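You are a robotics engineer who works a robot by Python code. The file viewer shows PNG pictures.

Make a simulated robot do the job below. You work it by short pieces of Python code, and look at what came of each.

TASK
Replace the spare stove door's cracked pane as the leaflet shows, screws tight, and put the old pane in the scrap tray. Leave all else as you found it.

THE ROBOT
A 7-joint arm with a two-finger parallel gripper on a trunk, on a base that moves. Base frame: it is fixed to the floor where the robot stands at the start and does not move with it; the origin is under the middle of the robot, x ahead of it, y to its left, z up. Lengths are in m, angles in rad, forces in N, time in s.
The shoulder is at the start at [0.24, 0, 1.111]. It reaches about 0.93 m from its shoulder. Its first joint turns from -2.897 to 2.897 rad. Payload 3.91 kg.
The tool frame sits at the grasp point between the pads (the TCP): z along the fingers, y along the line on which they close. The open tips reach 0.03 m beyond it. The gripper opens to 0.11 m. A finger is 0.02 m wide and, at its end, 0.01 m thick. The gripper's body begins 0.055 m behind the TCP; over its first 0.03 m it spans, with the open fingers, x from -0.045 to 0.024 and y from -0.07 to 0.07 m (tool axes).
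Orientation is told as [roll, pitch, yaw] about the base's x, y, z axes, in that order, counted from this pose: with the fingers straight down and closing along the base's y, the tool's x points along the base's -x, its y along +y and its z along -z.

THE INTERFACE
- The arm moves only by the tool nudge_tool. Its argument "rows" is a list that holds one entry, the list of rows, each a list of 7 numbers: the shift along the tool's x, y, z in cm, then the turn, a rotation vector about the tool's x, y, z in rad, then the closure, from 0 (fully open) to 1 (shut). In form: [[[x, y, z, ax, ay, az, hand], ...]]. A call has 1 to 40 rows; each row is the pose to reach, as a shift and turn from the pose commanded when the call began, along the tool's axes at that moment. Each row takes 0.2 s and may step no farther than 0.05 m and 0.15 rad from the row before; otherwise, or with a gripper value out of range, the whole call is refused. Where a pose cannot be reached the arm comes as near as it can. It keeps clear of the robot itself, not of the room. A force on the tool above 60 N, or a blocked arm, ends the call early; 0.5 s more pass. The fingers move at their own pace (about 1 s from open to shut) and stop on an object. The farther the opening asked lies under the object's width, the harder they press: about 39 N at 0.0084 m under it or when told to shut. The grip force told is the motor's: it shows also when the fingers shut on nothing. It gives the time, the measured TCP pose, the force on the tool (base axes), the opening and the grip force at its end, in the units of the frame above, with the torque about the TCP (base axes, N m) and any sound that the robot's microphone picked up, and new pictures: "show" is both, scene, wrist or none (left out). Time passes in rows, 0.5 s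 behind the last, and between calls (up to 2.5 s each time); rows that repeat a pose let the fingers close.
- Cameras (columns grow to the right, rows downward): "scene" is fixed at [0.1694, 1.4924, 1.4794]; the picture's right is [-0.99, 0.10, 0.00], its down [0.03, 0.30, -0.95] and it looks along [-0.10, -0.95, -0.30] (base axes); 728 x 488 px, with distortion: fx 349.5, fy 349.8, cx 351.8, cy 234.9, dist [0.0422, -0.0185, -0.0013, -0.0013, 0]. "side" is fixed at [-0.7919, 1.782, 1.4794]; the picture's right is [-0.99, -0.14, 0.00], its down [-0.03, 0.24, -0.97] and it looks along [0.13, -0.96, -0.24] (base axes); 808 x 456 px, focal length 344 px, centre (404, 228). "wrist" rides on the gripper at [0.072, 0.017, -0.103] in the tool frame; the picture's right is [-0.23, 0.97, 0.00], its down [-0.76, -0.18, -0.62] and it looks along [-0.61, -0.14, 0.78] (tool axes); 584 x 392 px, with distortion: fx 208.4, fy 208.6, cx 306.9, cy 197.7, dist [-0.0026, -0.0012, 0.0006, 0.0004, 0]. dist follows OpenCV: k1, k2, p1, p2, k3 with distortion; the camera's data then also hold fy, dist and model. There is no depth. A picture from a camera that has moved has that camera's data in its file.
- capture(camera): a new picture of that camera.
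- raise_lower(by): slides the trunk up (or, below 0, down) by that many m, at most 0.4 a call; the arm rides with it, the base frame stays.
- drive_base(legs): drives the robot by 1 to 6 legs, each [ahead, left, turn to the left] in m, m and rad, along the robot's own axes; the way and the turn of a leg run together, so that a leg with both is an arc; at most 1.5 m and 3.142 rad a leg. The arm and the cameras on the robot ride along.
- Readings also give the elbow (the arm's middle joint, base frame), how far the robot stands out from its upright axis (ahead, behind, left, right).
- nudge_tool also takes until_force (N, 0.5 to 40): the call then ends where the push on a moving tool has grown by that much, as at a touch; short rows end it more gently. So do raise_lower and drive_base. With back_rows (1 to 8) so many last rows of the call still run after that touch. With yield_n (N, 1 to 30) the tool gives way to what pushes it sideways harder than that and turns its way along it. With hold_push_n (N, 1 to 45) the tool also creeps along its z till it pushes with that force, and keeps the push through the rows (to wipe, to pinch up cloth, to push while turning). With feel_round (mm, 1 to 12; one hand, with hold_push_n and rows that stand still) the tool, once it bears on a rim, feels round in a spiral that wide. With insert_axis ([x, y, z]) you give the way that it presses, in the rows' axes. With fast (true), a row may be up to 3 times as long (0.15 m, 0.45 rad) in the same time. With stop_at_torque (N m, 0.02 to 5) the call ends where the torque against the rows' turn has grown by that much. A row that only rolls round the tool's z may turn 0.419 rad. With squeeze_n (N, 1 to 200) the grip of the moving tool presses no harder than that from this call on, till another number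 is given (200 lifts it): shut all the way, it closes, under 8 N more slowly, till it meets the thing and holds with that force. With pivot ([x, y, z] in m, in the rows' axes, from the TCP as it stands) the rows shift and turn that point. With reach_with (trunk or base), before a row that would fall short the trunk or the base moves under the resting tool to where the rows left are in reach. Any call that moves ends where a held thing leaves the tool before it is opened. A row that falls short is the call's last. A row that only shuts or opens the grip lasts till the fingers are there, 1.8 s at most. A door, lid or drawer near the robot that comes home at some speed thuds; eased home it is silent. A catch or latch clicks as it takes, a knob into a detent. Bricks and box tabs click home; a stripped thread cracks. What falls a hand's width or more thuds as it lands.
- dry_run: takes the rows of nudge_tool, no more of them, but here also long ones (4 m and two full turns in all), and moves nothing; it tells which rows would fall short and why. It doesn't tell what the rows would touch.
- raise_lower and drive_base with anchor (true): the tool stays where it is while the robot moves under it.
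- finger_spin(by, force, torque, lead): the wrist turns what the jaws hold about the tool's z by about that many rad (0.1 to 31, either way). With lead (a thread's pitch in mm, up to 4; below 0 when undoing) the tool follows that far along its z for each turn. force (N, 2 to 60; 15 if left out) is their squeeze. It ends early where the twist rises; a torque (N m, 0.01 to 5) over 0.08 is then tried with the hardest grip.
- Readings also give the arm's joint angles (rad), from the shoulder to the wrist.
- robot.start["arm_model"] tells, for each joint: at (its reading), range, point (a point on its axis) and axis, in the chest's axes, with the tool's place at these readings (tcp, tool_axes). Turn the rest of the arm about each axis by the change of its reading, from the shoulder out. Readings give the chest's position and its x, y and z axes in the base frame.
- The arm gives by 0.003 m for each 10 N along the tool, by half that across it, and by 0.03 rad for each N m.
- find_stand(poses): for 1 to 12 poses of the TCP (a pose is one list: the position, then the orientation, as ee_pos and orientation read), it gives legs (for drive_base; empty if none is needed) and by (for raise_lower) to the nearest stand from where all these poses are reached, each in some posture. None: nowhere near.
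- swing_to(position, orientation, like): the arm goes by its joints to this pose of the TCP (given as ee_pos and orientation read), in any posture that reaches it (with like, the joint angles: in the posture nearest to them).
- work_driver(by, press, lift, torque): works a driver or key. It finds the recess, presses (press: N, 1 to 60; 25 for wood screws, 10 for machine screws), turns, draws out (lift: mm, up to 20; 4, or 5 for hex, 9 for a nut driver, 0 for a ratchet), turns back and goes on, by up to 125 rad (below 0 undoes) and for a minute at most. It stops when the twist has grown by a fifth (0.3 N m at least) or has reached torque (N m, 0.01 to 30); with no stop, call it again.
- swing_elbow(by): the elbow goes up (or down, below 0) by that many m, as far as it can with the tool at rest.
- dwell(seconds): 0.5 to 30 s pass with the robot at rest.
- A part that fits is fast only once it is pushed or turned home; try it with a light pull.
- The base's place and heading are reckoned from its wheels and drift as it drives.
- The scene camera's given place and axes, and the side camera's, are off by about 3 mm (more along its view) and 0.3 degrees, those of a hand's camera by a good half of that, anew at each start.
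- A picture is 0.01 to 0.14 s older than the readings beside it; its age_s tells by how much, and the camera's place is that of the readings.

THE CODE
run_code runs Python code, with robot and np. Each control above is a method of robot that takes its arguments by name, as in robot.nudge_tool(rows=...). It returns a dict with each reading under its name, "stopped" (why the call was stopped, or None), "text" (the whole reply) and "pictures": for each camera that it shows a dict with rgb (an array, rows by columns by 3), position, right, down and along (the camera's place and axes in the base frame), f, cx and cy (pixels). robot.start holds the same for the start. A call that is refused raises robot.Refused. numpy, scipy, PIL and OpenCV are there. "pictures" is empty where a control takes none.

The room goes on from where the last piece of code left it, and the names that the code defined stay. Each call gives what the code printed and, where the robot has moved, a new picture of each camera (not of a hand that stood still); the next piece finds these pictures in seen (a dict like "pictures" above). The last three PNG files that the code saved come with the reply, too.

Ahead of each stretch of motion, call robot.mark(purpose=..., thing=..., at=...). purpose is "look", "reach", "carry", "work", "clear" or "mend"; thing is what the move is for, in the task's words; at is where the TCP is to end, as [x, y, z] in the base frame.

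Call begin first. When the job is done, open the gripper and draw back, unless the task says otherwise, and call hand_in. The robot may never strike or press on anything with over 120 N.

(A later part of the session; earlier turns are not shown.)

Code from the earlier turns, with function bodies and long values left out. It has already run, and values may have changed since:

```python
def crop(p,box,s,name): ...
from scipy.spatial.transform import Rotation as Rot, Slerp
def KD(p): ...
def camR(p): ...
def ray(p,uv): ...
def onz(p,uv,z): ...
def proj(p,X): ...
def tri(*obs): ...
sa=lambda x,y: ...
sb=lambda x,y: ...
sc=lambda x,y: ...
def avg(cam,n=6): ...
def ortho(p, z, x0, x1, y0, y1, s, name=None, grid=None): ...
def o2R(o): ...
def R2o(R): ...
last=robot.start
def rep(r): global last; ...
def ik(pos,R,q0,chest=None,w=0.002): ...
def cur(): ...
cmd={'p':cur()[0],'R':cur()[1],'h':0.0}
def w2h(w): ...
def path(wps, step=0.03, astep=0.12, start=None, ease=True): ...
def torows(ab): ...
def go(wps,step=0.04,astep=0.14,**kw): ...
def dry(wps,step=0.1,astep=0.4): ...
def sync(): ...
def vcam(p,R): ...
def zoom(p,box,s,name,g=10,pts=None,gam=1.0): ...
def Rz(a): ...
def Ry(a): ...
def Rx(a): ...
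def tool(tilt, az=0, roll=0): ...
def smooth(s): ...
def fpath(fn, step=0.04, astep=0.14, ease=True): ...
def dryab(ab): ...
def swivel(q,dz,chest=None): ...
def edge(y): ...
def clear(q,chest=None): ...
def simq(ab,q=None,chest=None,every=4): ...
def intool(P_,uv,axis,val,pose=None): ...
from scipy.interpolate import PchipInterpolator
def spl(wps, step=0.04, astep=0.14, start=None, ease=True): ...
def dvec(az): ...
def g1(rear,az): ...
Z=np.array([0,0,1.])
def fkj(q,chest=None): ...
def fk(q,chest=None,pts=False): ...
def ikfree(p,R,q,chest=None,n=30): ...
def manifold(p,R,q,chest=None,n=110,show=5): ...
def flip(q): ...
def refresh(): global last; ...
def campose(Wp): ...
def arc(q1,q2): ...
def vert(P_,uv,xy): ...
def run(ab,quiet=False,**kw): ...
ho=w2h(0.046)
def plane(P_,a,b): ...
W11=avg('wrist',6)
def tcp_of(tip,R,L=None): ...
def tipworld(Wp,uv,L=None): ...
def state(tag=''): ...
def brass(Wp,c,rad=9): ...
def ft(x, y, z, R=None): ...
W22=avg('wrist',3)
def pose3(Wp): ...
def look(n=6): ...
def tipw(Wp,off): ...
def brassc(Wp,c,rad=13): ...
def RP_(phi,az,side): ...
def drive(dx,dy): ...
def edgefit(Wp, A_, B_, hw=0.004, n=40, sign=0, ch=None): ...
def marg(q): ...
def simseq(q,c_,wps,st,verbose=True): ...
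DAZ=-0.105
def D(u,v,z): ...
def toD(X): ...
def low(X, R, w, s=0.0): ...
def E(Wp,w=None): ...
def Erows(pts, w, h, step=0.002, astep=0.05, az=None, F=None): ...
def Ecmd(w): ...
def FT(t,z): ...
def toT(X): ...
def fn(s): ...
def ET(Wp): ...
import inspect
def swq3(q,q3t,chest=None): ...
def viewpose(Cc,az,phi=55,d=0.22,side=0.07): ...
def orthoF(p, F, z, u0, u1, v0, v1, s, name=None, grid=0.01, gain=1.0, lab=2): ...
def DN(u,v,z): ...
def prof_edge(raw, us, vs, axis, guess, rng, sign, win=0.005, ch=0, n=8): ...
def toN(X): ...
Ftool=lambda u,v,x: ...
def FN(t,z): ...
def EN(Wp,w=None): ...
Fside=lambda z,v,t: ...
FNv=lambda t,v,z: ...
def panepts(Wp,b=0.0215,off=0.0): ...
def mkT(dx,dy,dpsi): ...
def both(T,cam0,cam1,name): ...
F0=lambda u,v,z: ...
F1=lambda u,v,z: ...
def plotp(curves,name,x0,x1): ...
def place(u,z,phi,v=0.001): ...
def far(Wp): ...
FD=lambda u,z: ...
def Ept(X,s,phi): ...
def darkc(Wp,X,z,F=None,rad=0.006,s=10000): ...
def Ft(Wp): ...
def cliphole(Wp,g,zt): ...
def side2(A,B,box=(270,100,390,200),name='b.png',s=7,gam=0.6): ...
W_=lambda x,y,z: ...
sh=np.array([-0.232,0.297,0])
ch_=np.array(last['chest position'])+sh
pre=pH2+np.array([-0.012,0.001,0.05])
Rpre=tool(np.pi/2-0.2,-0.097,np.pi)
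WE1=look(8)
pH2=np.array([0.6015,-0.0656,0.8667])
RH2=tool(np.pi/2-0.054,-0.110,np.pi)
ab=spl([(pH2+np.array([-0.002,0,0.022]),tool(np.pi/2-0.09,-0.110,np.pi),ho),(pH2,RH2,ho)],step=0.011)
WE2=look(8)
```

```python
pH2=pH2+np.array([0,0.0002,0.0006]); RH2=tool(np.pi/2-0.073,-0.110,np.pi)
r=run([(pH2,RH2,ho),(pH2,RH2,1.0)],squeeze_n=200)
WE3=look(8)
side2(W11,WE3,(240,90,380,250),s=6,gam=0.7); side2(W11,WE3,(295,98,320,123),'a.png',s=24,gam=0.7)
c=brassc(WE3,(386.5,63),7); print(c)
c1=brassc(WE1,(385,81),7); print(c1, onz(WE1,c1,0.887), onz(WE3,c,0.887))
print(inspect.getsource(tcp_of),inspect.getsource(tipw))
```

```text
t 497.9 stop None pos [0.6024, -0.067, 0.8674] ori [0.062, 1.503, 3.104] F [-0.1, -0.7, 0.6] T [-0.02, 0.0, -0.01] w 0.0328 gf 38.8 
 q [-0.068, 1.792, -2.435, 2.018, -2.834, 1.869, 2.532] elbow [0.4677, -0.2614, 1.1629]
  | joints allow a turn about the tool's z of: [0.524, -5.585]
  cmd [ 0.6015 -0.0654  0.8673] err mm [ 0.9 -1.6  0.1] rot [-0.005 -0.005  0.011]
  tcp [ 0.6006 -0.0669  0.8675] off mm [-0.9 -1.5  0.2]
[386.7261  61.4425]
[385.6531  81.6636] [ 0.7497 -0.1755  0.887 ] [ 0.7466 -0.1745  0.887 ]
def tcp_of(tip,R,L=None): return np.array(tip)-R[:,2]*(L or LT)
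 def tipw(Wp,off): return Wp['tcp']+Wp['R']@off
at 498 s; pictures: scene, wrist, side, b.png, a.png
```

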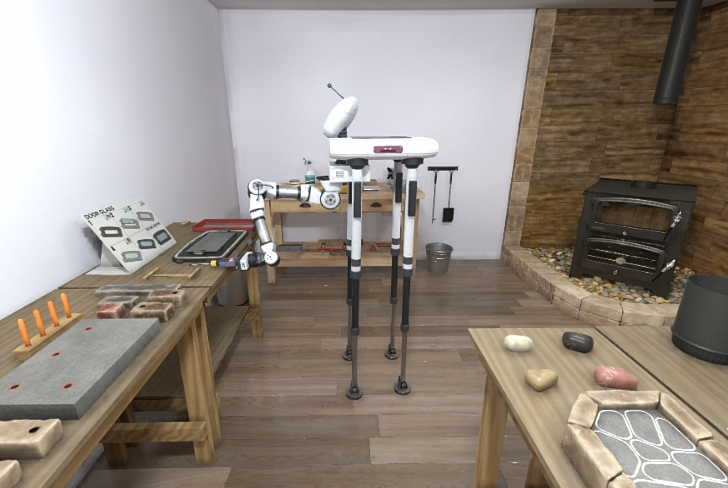

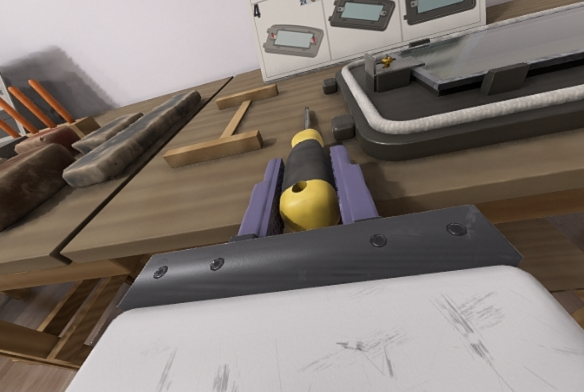

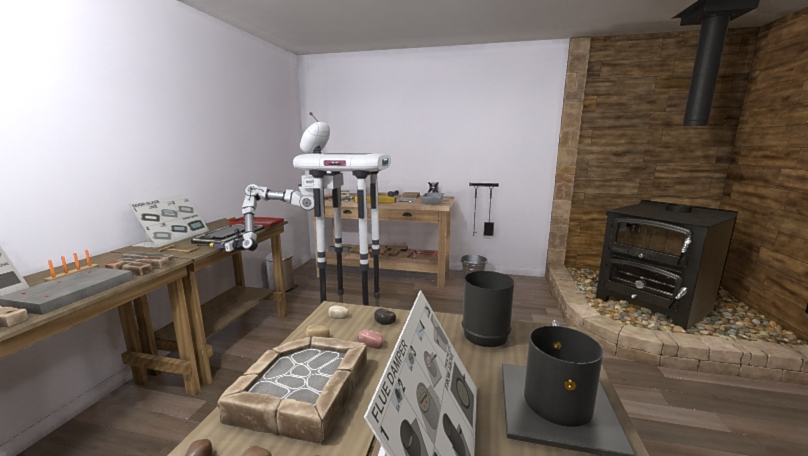

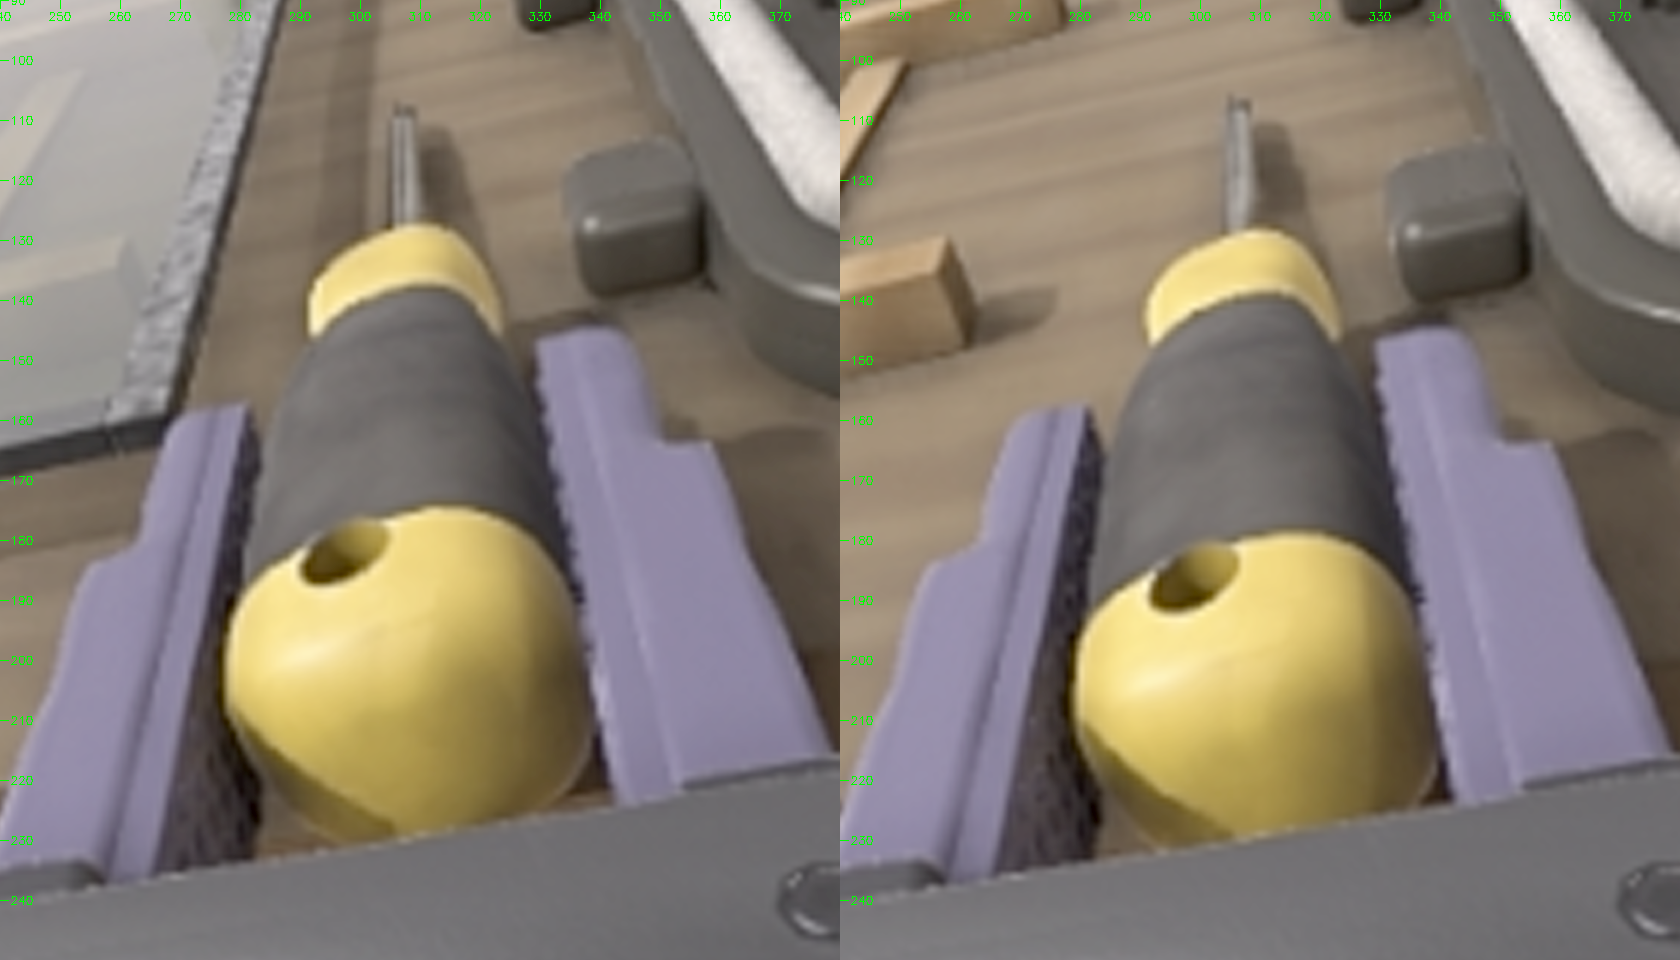

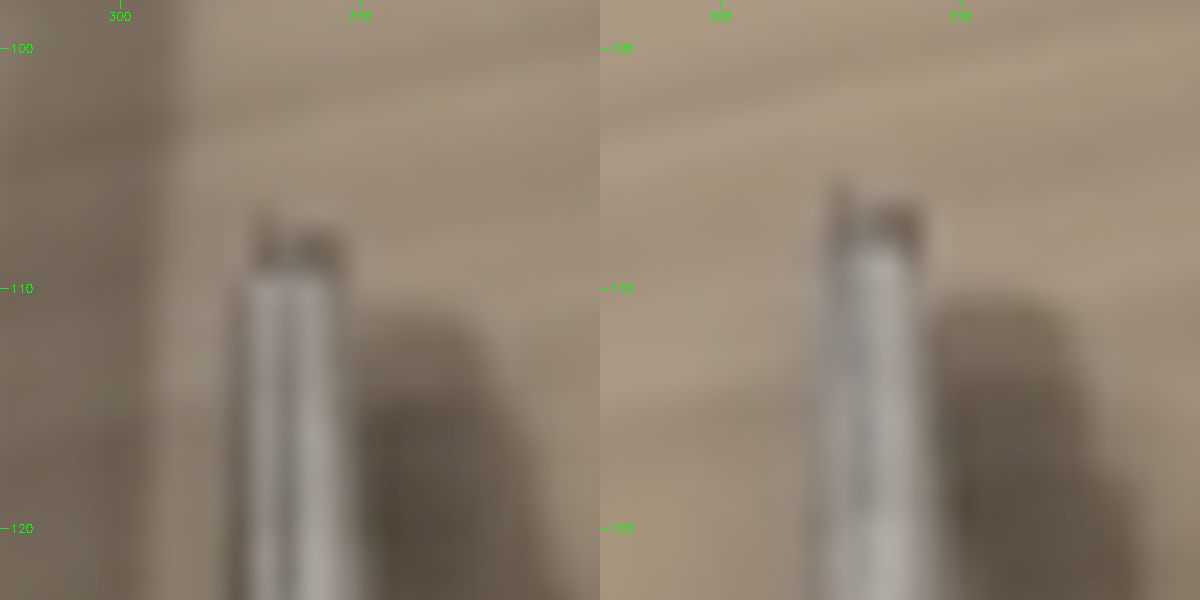

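```python
c0=vcam(np.zeros(3),np.eye(3)); px=proj(c0,np.array([[-0.0028,0.0009,0.173]]))[0]; print(px)
LT=0.172; TO=intool(WE3,px+np.array([-1.0,-1.1]),2,LT); print(TO)
def tspl(wps,step=0.04,astep=0.14,start=None):
    # waypoints (tip,R,h)
    st=start or (cmd['p'],cmd['R'],cmd['h'])
    W2=[(st[0]+st[1]@TO,st[1],st[2])]+[(np.array(a,float),b,c) for a,b,c in wps]
    d=[max(np.linalg.norm((b[0]-b[1]@TO)-(a[0]-a[1]@TO))/step,np.linalg.norm(Rot.from_matrix(a[1].T@b[1]).as_rotvec())/astep,1e-3) for a,b in zip(W2,W2[1:])]
    t=np.r_[0,np.cumsum(d)];t/=t[-1]
    fp=PchipInterpolator(t,np.array([w[0] for w in W2])); fr=Slerp(t,Rot.from_matrix([w[1] for w in W2]))
    def fn(s):
        s=min(max(s,0),1); R=fr(s).as_matrix(); return fp(s)-R@TO,R,W2[-1][2]
    return fpath(fn,step,astep,True)
SL=np.array([0.7505,-0.1755,0.8895]); RV=tool(0,DAZ,0.5)
t0=cmd['p']+cmd['R']@TO
ab=tspl([(t0+np.array([0,0,0.04]),tool(np.pi/2-0.12,-0.11,np.pi),1),((0.762,-0.12,0.945),tool(0.85,-0.11,np.pi-0.7),1),(SL+0.04*Z,tool(0.05,DAZ,0.7),1),(SL+0.016*Z,RV,1)])
simq(ab,every=5); dryab(ab)
robot.mark(purpose='carry',thing='screwdriver',at=[float(x) for x in ab[-1][0]])
r=run(ab)
WE4=look(8); print(tipw(WE4,TO))
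m=zoom(WE4,(275,75,340,135),14,'a.png',10,np.array([tipw(WE4,TO)]),0.7)
```

```text
[307.8472 109.1701]
[-0.001  0.     0.172]
0 [-0.05  1.84 -2.39  2.05 -2.8   1.85  2.51] 0.0 elbow [ 0.466 -0.271  1.178] clr 0.133
5 [ 0.41  2.16 -1.87  2.2  -2.31  1.35  1.66] 0.0 elbow [ 0.402 -0.399  1.301] clr 0.233
10 [ 0.68  2.15 -1.6   2.02 -1.8   1.11  0.55] 0.0 elbow [ 0.364 -0.47   1.304] clr 0.304
15 [ 0.71  2.01 -1.5   1.7  -1.39  1.23 -0.59] 0.0 elbow [ 0.376 -0.492  1.264] clr 0.352
20 [ 0.39  1.94 -1.56  1.16 -1.27  1.63 -1.47] 0.0 elbow [ 0.432 -0.407  1.24 ] clr 0.33
23 [ 0.27  1.88 -1.6   0.95 -1.3   1.72 -1.87] 0.0 elbow [ 0.45  -0.367  1.218] clr 0.304
min clr 0.133
24 rows: every row is in reach
t 503.1 stop None pos [0.7479, -0.1746, 1.0779] ori [0.001, -0.002, -0.598] F [-0.3, 0.2, -2.1] T [0.03, 0.0, -0.03] w 0.0328 gf 39.1 
 q [0.274, 1.843, -1.522, 0.97, -1.374, 1.761, -1.857] elbow [0.453, -0.3723, 1.2073]
  | joints allow a turn about the tool's z of: [4.887, -1.047]
  cmd [ 0.7497 -0.175   1.0775] err mm [-1.8  0.4  0.4] rot [-0.    -0.002  0.007]
  tcp [ 0.7473 -0.1739  1.0779] off mm [-2.4  1.   0.4]
[ 0.7487 -0.1748  0.9059]
at 503 s; pictures: scene, wrist, side, a.png
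```

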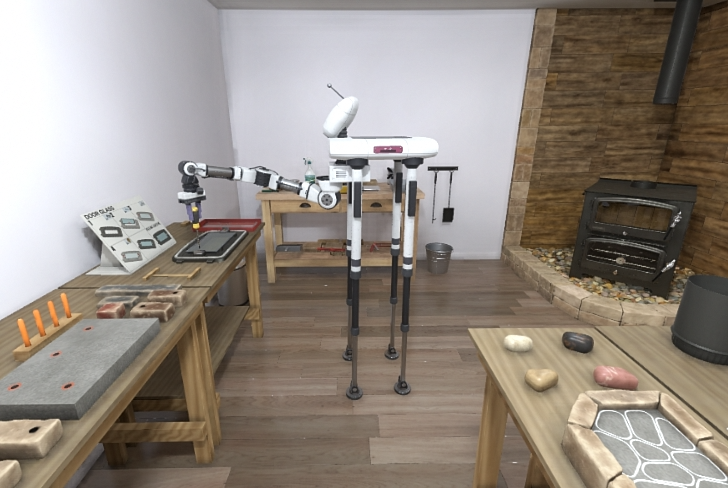

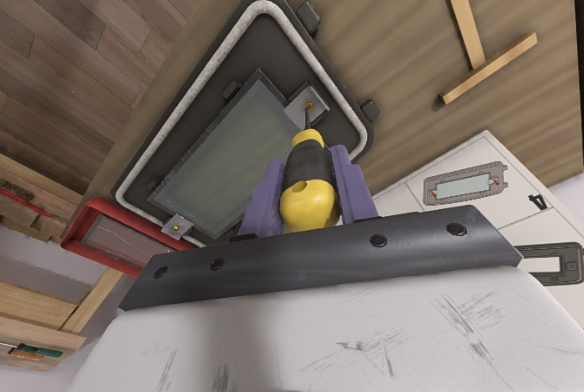

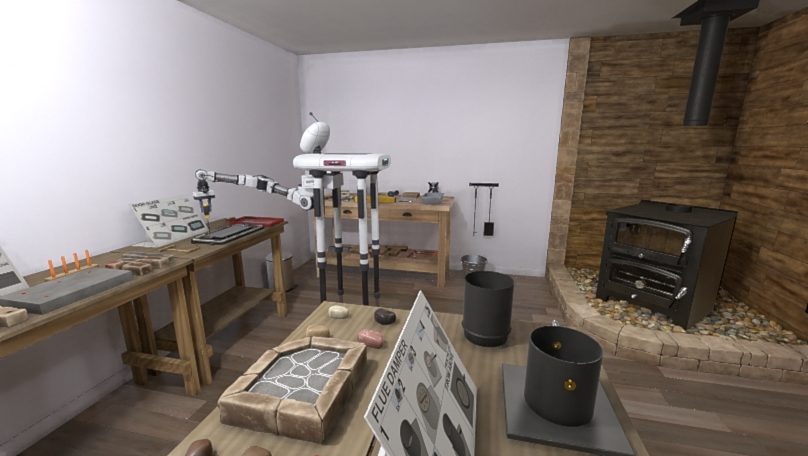

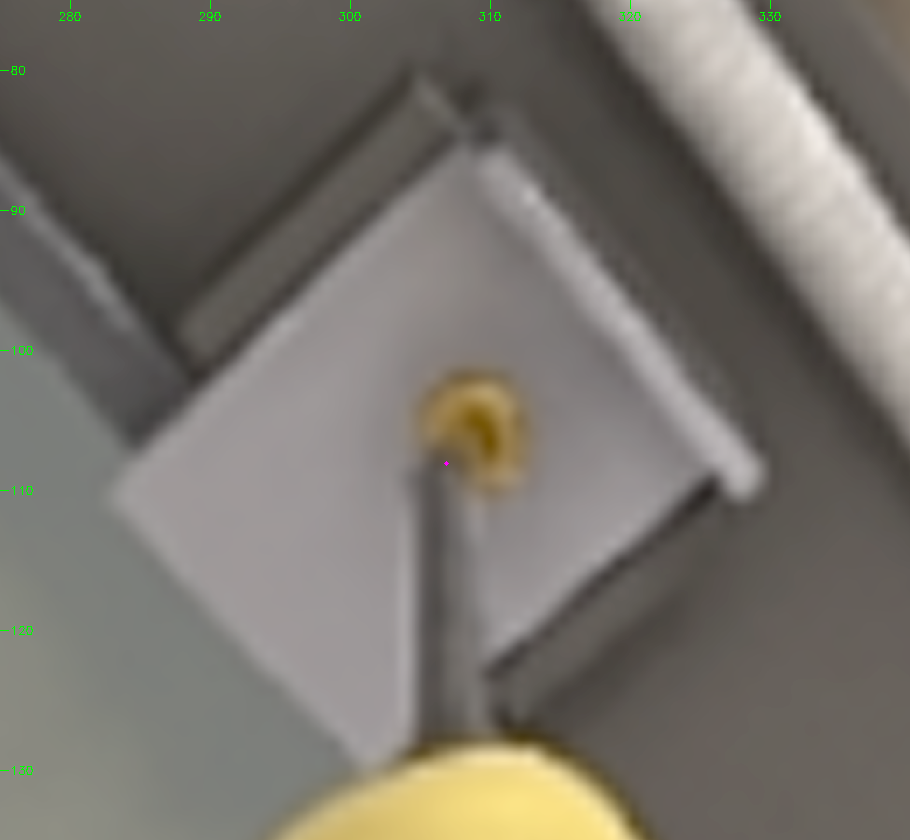

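```python
SL=onz(WE4,(308.9,105.8),0.8885); print(SL)
cR_=brassc(WE4,(177,228),6); SR=onz(WE4,cR_,0.8875); print(cR_,SR,np.linalg.norm(SL-SR))
d=SL-tipw(WE4,TO); d[2]=0.8955-tipw(WE4,TO)[2]; print(d)
robot.mark(purpose='work',thing='screw',at=[float(x) for x in cmd['p']+d])
r=run(path([(cmd['p']+d,RV,1,0.004)]))
WE5=look(8); print(tipw(WE5,TO))
m=zoom(WE5,(290,90,325,125),24,'a.png',5,np.array([tipw(WE5,TO),tipw(WE5,TO)*[1,1,0]+0.8885*Z]),0.7)
```

```text
[ 0.752  -0.1743  0.8885]
[175.947  228.3453] [ 0.7136 -0.5316  0.8875] 0.359334006935561
[ 0.0033  0.0005 -0.0104]
t 503.9 stop None pos [0.7527, -0.1739, 1.0684] ori [0.0, -0.004, -0.6] F [0.5, -0.4, -0.9] T [0.0, 0.0, 0.0] w 0.0328 gf 39.2 
 q [0.271, 1.831, -1.531, 0.96, -1.382, 1.749, -1.862] elbow [0.4544, -0.3699, 1.2002]
  | joints allow a turn about the tool's z of: [4.887, -1.047]
  cmd [ 0.753  -0.1745  1.0671] err mm [-0.3  0.6  1.3] rot [-0.002 -0.003  0.005]
  tcp [ 0.7515 -0.1752  1.0685] off mm [-1.5 -0.6  1.4]
[ 0.7529 -0.1761  0.8965]
at 504 s; pictures: scene, wrist, side, a.png
```

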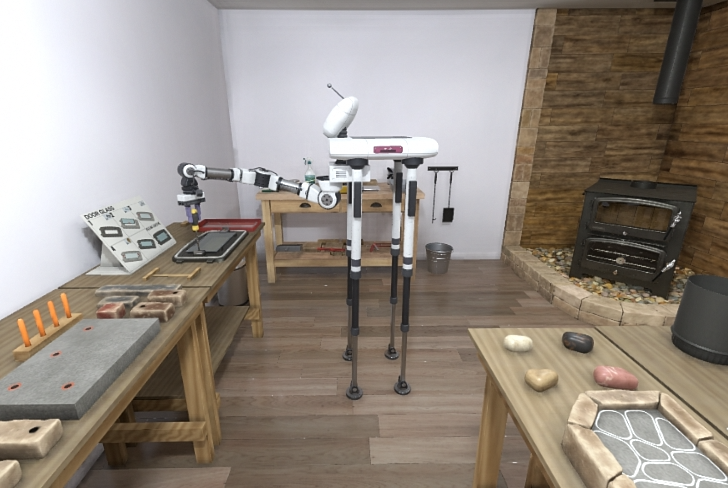

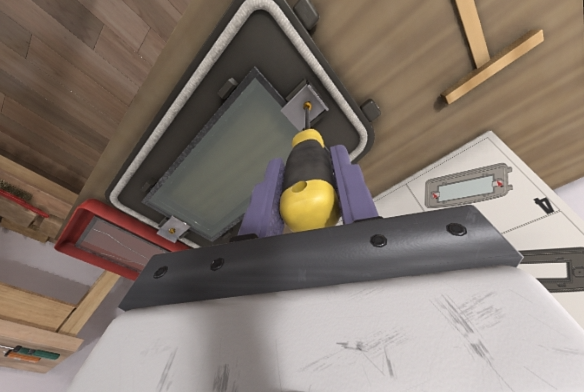

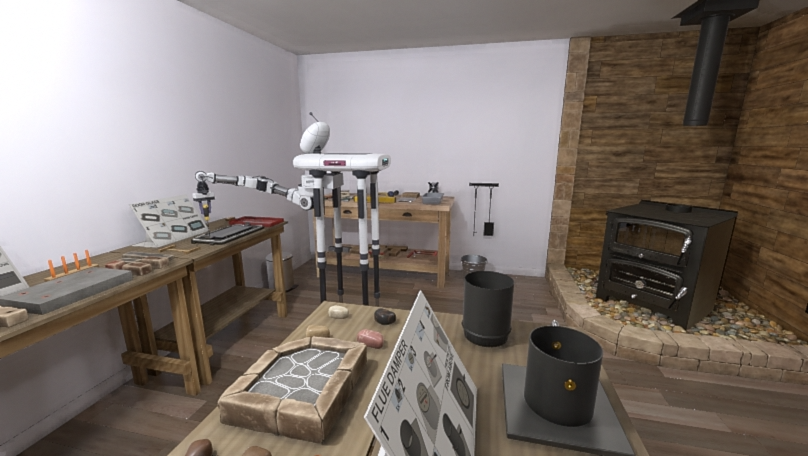

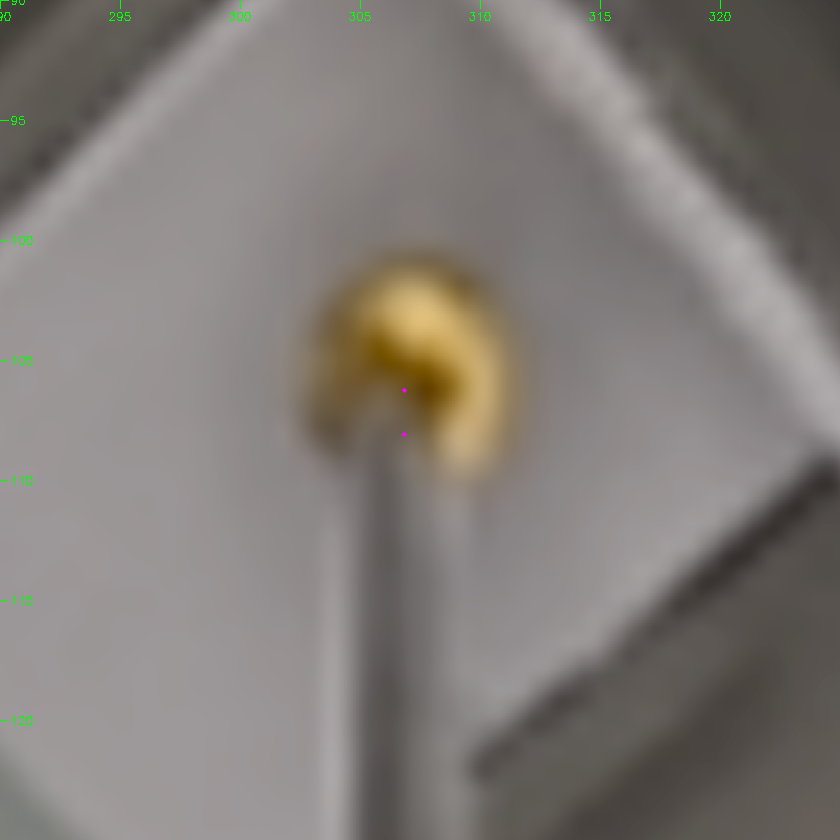

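```python
r=rep(robot.work_driver(by=40,press=10,lift=4)); sync()
WE6=look(8); print(tipw(WE6,TO),WE6['R'][:,2])
m=zoom(WE6,(275,75,340,135),14,'a.png',10,np.array([tipw(WE6,TO)]),0.7)
```

```text
t 567.7 stop None pos [0.7526, -0.1762, 1.0675] ori [0.004, 0.003, 1.413] F [0.1, -0.1, -1.9] T [-0.02, 0.01, 0.02] w 0.0327 gf 39.1 
 q [0.262, 1.937, -1.744, 0.956, -1.173, 1.649, 2.374] elbow [0.4472, -0.3643, 1.2317]
  | turned: 13.875
  tcp [ 0.7515 -0.1759  1.0673] off mm [-1.1  0.3 -0.2]
[ 0.7511 -0.1753  0.8953] [-0.0033 -0.0019 -1.    ]
at 568 s; pictures: scene, wrist, side, a.png
```

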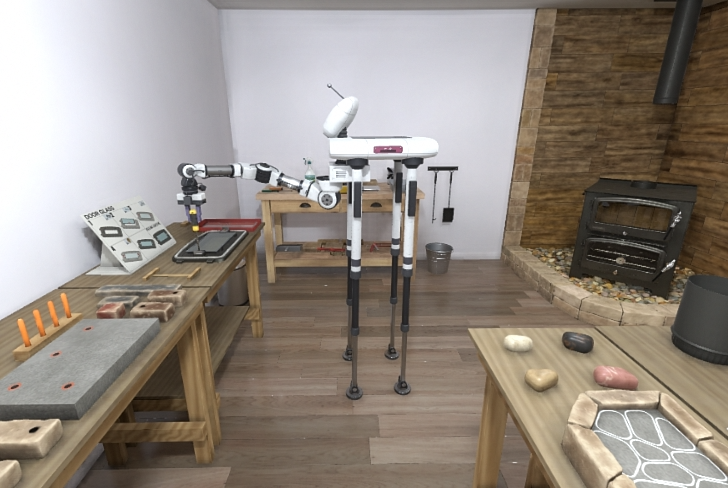

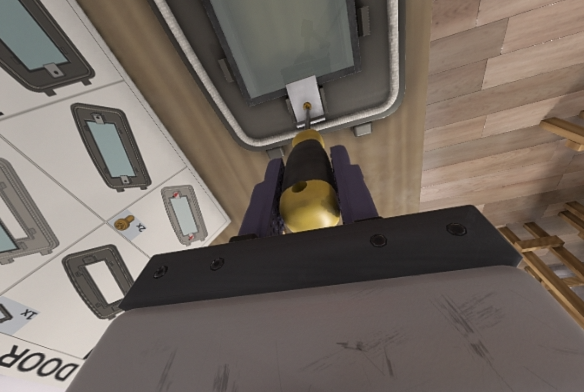

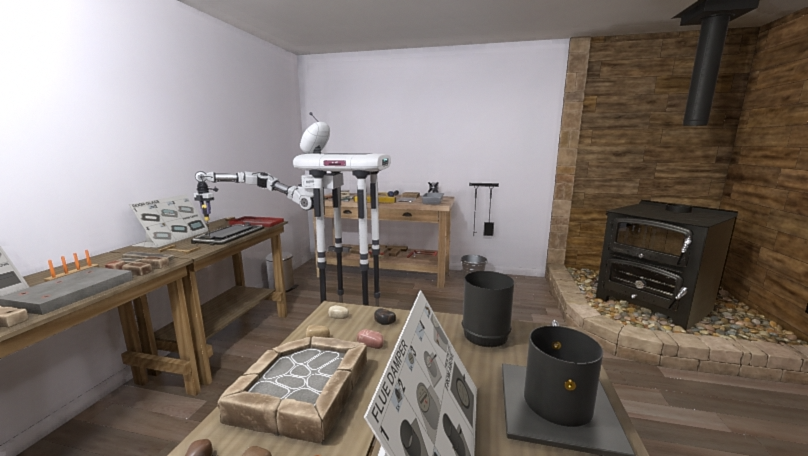

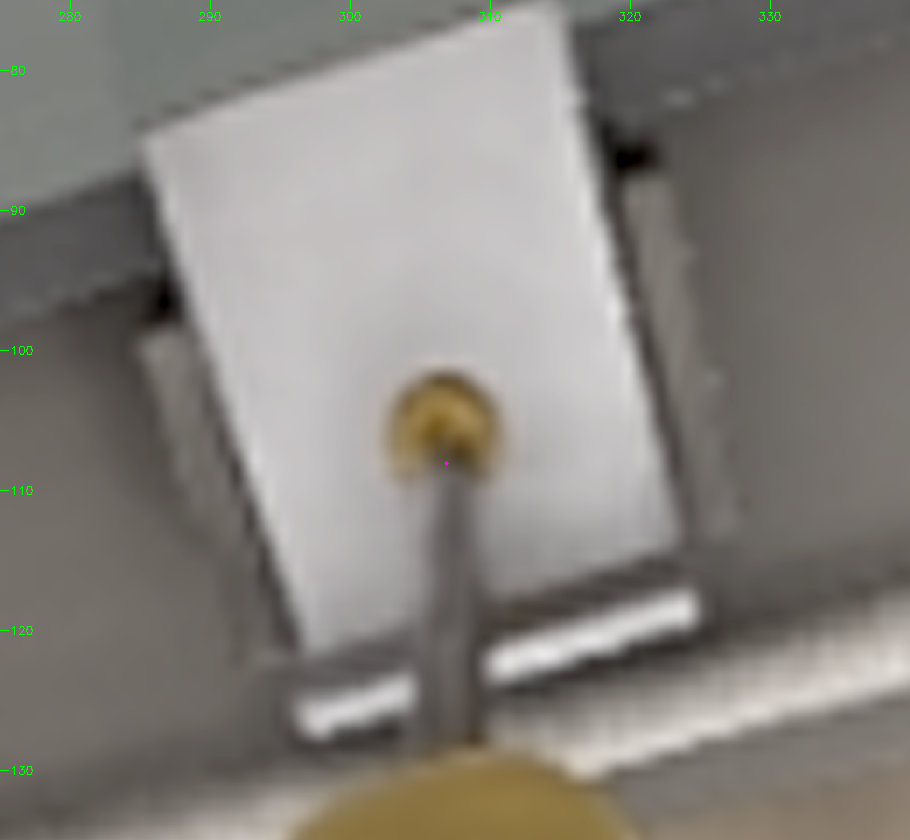

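```python
r=rep(robot.work_driver(by=40,press=10,lift=4)); sync(); print(r['text'])
WE7=look(8); print(tipw(WE7,TO),WE7['R'][:,2])
m=zoom(WE7,(275,75,340,135),14,'a.png',10,np.array([tipw(WE7,TO)]),0.7)
```

```text
t 594.2 stop the twist has grown pos [0.7513, -0.1746, 1.0604] ori [0.001, 0.002, -2.547] F [-0.8, -0.5, 1.9] T [0.04, 0.05, 0.04] w 0.0327 gf 39.1 
 q [0.276, 1.848, -1.59, 0.97, -1.332, 1.71, 0.082] elbow [0.4548, -0.3722, 1.2078]
  | turned: 8.831
  | stopped: the twist has grown
time_s: 594.2
ee_pos: [0.7513, -0.1746, 1.0604]
orientation: [0.001, 0.002, -2.547]
force: [-0.8, -0.5, 1.9]
ft_torque: [0.04, 0.05, 0.04]
grip_width: 0.0327
gripper_force: 39.1
joint angles: [0.276, 1.848, -1.59, 0.97, -1.332, 1.71, 0.082]
elbow: [0.4548, -0.3722, 1.2078]
trunk travel left (down, up): [-0.624, 0.059]
robot x, y, heading: [-0.1276, -0.29, -0.032]
stands out: [0.97, 0.34, 0.34, 0.34]
chest position: [0.0121, -0.2963, 1.1082]
chest axes: [[0.9994, -0.0333, 0.0003], [0.0333, 0.9994, 0.0], [-0.0003, 0.0, 1.0]]
turned: 8.831
stopped: the twist has grown
  tcp [ 0.7518 -0.1754  1.0604] off mm [ 0.5 -0.8  0. ]
[ 0.7513 -0.1761  0.8884] [ 0.0019 -0.0007 -1.    ]
at 594 s; pictures: scene, wrist, side, a.png
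```

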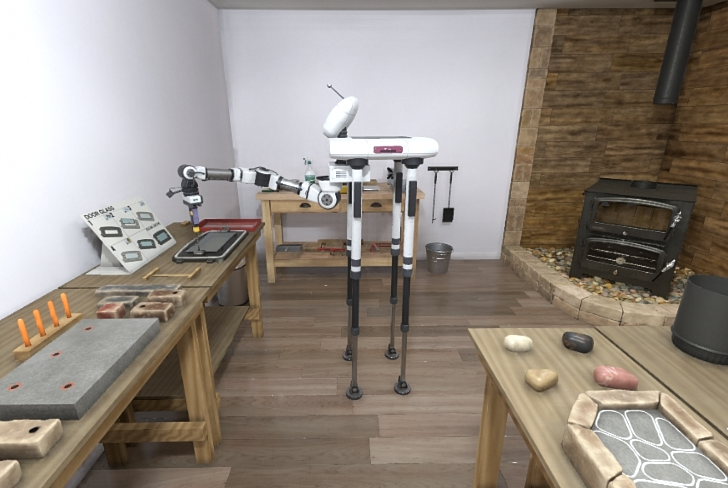

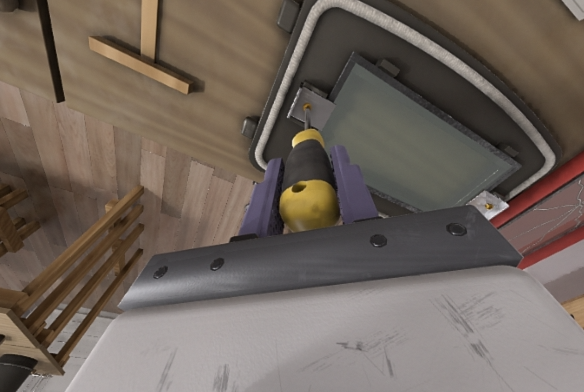

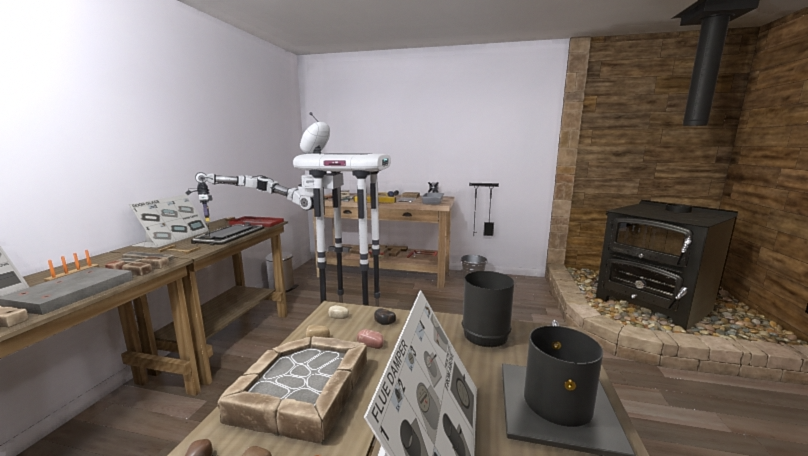

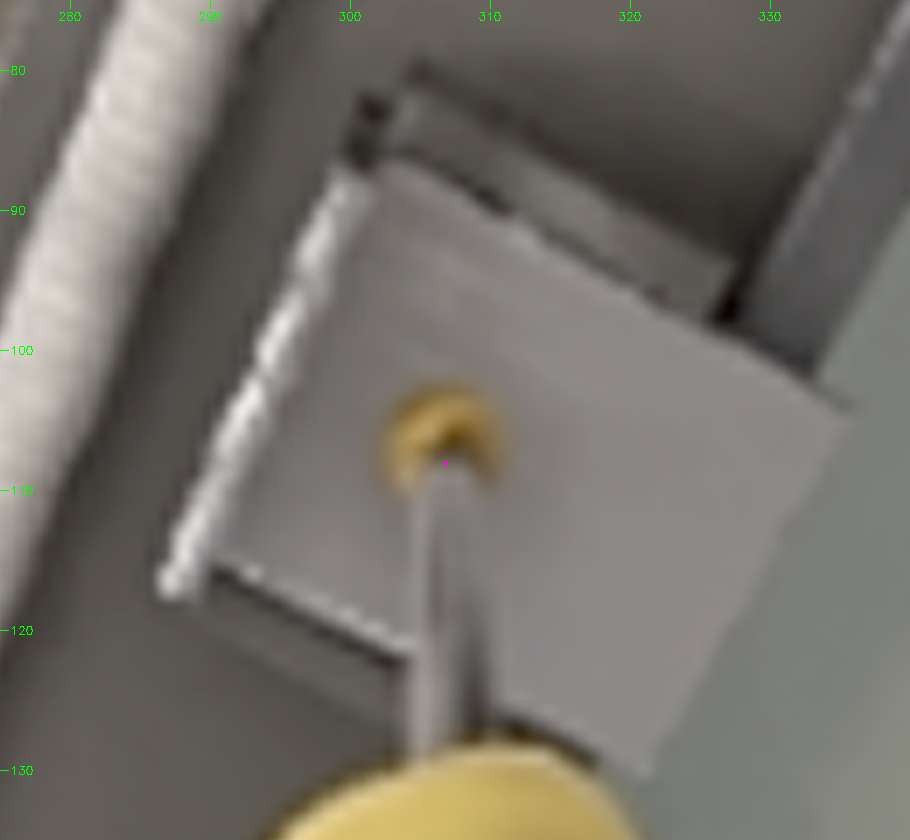

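```python
q7=last['joint angles'][6]
rows=[[0,0,0,0,0,0,1.0]]*3+[[0,0,0,0,0,0.025*i,1.0] for i in range(1,25)]
r=rep(robot.nudge_tool(rows=[rows],hold_push_n=12,stop_at_torque=0.35)); sync()
print('turned',last['joint angles'][6]-q7)
WE8=look(8); print(tipw(WE8,TO),WE8['R'][:,2])
side2(WE7,WE8,(275,75,340,135),s=12,gam=0.7)
```

```text
t 597.0 stop stopped in row 12: the torque grew by the amount asked; the commanded pose is now the measured one pos [0.7506, -0.1771, 1.0604] ori [-0.001, 0.008, -2.721] F [0.0, 0.6, 2.7] T [-0.01, 0.02, 0.06] w 0.0327 gf 39.5 
 q [0.288, 1.854, -1.593, 0.99, -1.323, 1.696, 0.262] elbow [0.4522, -0.3746, 1.2096]
  | joints allow a turn about the tool's z of: [2.793, -3.142]
  | stopped in row 12: the torque grew by the amount asked; the commanded pose is now the measured one
turned 0.18
  tcp [ 0.7505 -0.1769  1.061 ] off mm [-0.1  0.2  0.6]
[ 0.751  -0.1766  0.889 ] [ 0.008   0.0044 -1.    ]
at 597 s; pictures: scene, wrist, side, b.png
```

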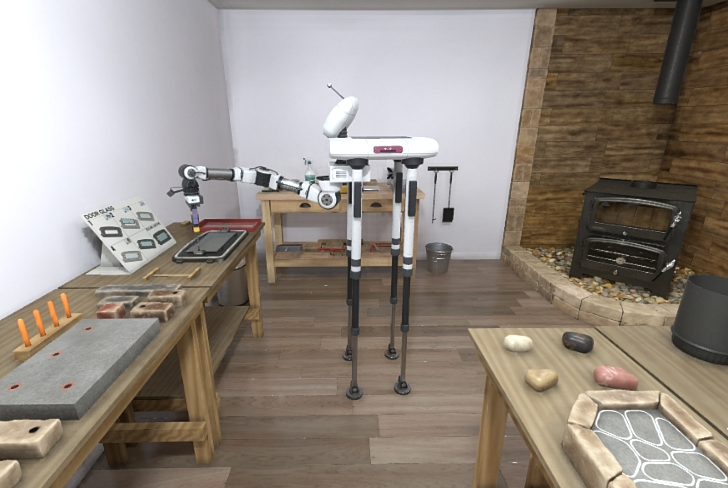

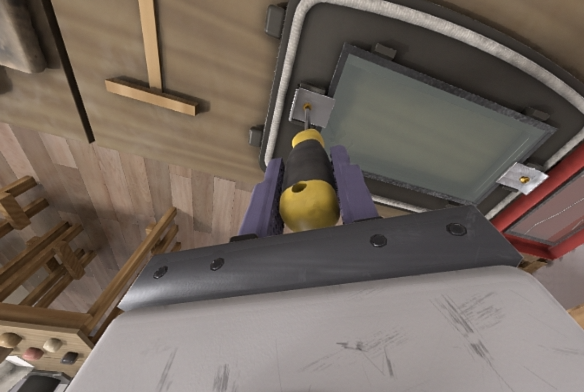

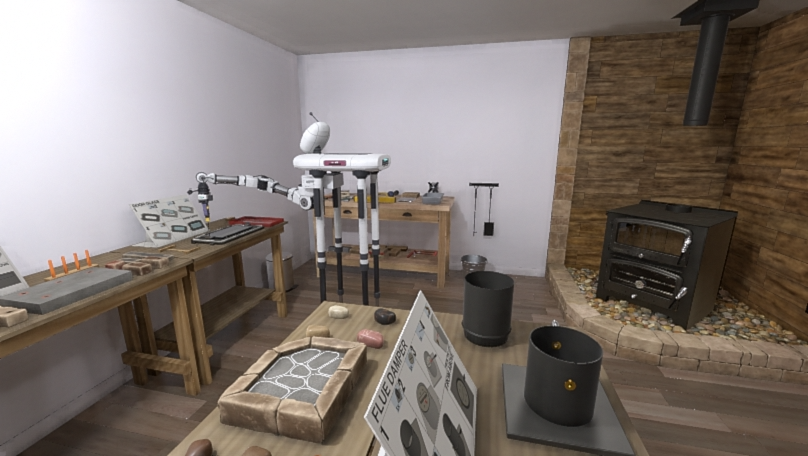

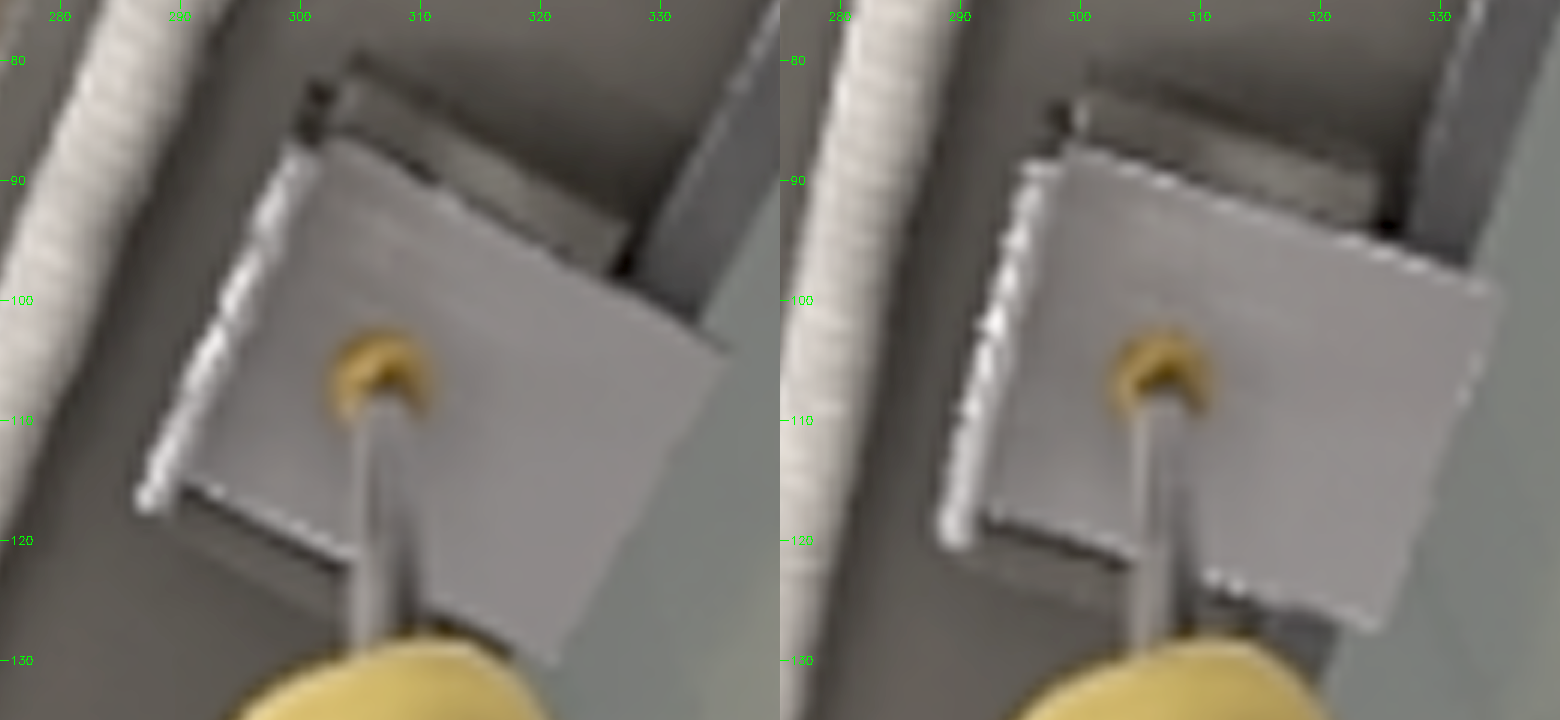

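```python
SR=np.array([0.7130,-0.5330,0.8885]); RV=tool(0,DAZ,0.3)
t0=cmd['p']+cmd['R']@TO
ab=path([(cmd['p']+0.012*Z,cmd['R'],1,0.004)])
ab+=tspl([(t0+np.array([0,-0.006,0.036]),cmd['R'],1),((0.73,-0.36,0.94),tool(0,DAZ,1.4),1),(SR+np.array([0.001,0.008,0.036]),RV,1),(SR+0.02*Z,RV,1)],start=ab[-1])
simq(ab,every=0); dryab(ab)
robot.mark(purpose='carry',thing='screwdriver',at=[float(x) for x in ab[-1][0]])
r=run(ab)
WE9=look(8); print(tipw(WE9,TO))
m=zoom(WE9,(290,90,325,125),24,'a.png',5,np.array([tipw(WE9,TO),tipw(WE9,TO)*[1,1,0]+0.8885*Z]),0.7)
```

```text
21 [ 0.84  1.8  -1.43  0.99 -1.45  1.81 -2.6 ] 0.0 elbow [ 0.362 -0.546  1.195] clr 0.302
min clr 0.295
22 rows: every row is in reach
t 602.0 stop None pos [0.7127, -0.5339, 1.0807] ori [0.0, -0.001, -0.401] F [-0.7, 0.0, -0.7] T [0.0, -0.01, 0.04] w 0.0327 gf 39.0 
 q [0.84, 1.803, -1.436, 0.979, -1.45, 1.812, -2.608] elbow [0.3644, -0.5451, 1.1944]
  | joints allow a turn about the tool's z of: [5.585, -0.349]
  cmd [ 0.7121 -0.5327  1.0805] err mm [ 0.6 -1.2  0.2] rot [-0.    -0.001  0.004]
  tcp [ 0.713  -0.5331  1.0805] off mm [ 0.9 -0.4  0. ]
[ 0.7139 -0.5337  0.9085]
at 602 s; pictures: scene, wrist, side, a.png
```

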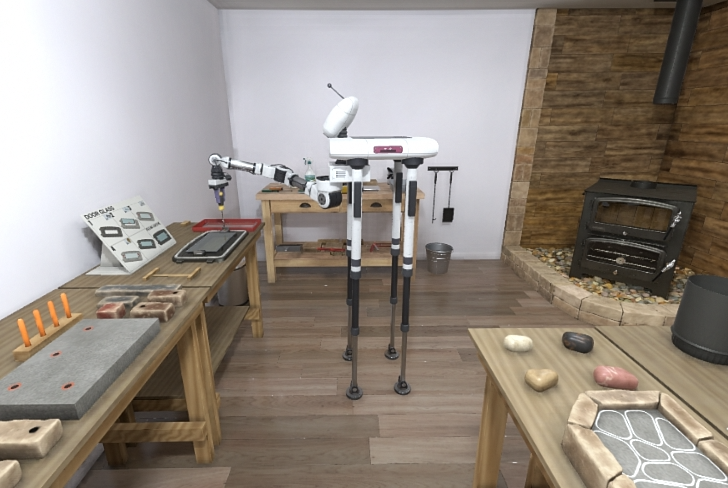

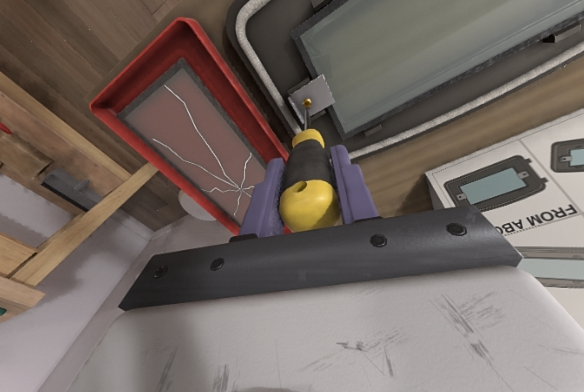

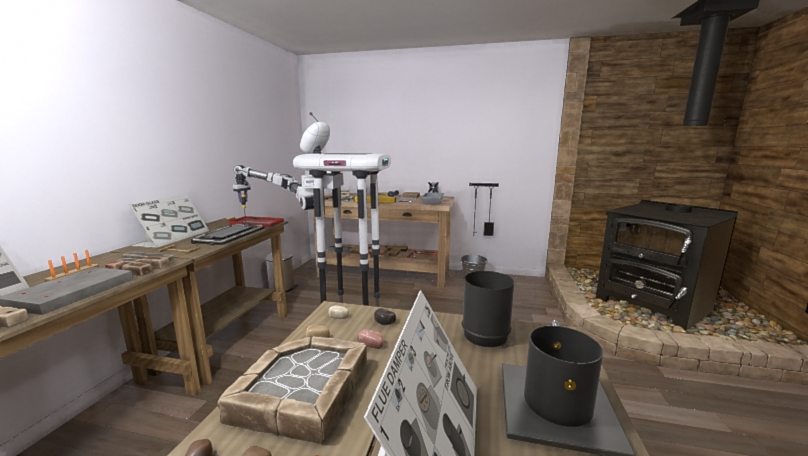

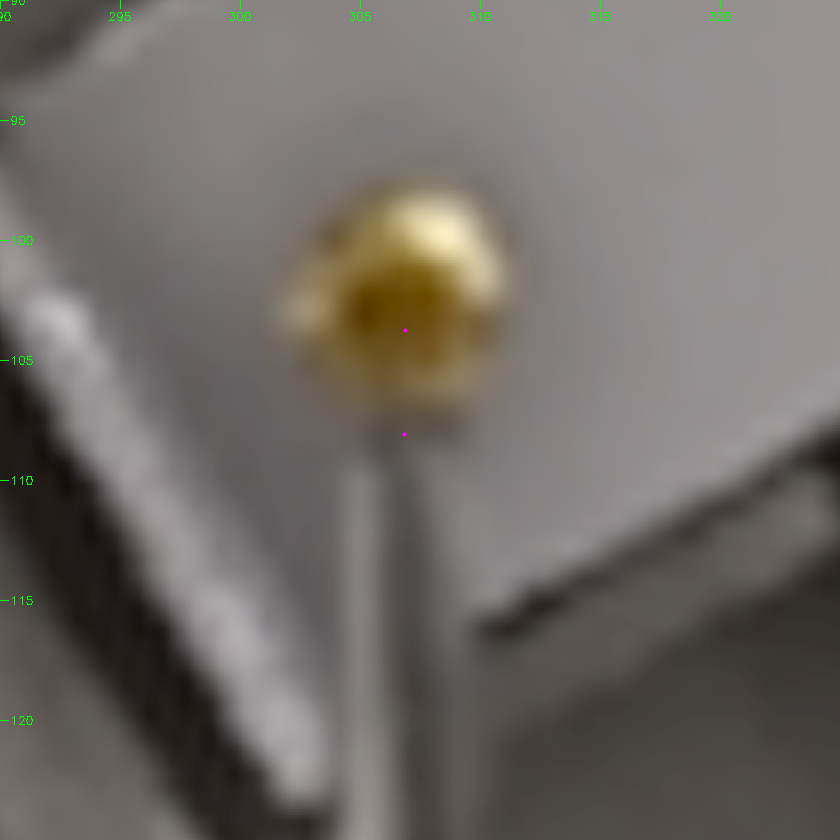

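```python
SR=onz(WE9,(306.8,103.0),0.8885)
d=SR-tipw(WE9,TO); d[2]=0.8975-tipw(WE9,TO)[2]; print(d)
robot.mark(purpose='work',thing='screw',at=[float(x) for x in cmd['p']+d])
r=run(path([(cmd['p']+d,RV,1,0.004)]))
WE10=look(8); print(tipw(WE10,TO)); c=brassc(WE10,(307,105),7); print(c,brassc(WE5,(307,105),7))
m=zoom(WE10,(290,90,325,125),24,'b.png',5,np.array([tipw(WE10,TO),tipw(WE10,TO)*[1,1,0]+0.8885*Z]),0.7)
assert np.linalg.norm(c-np.array([306.9,105.0]))<1.3
r=rep(robot.work_driver(by=40,press=10,lift=4)); sync()
WE11=look(8); print(tipw(WE11,TO),WE11['R'][:,2])
m=zoom(WE11,(275,75,340,135),14,'a.png',10,np.array([tipw(WE11,TO)]),0.7)
```

```text
[-0.0008  0.0005 -0.011 ]
t 602.9 stop None pos [0.7146, -0.5326, 1.0692] ori [0.0, -0.001, -0.401] F [-0.5, 0.6, -0.4] T [-0.01, -0.02, -0.02] w 0.0327 gf 39.2 
 q [0.848, 1.789, -1.442, 0.998, -1.456, 1.796, -2.597] elbow [0.3611, -0.5488, 1.191]
  | joints allow a turn about the tool's z of: [5.585, -0.349]
  cmd [ 0.7113 -0.5322  1.0695] err mm [ 3.3 -0.4 -0.3] rot [-0.    -0.001  0.004]
  tcp [ 0.7141 -0.5325  1.0697] off mm [ 2.8 -0.4  0.2]
[ 0.7149 -0.5332  0.8977]
[305.646  104.6801] [307.4155 104.6697]
t 661.8 stop None pos [0.7139, -0.5342, 1.0659] ori [0.003, 0.003, 0.984] F [0.3, 0.3, -0.8] T [0.0, 0.01, -0.03] w 0.0327 gf 39.0 
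 q [0.848, 1.93, -1.716, 1.0, -1.194, 1.653, 2.265] elbow [0.3569, -0.5402, 1.2308]
  | turned: 16.72
  tcp [ 0.713  -0.5345  1.0659] off mm [-0.9 -0.3 -0. ]
[ 0.7127 -0.534   0.8939] [-0.0047 -0.0018 -1.    ]
at 662 s; pictures: scene, wrist, side, b.png, a.png
```

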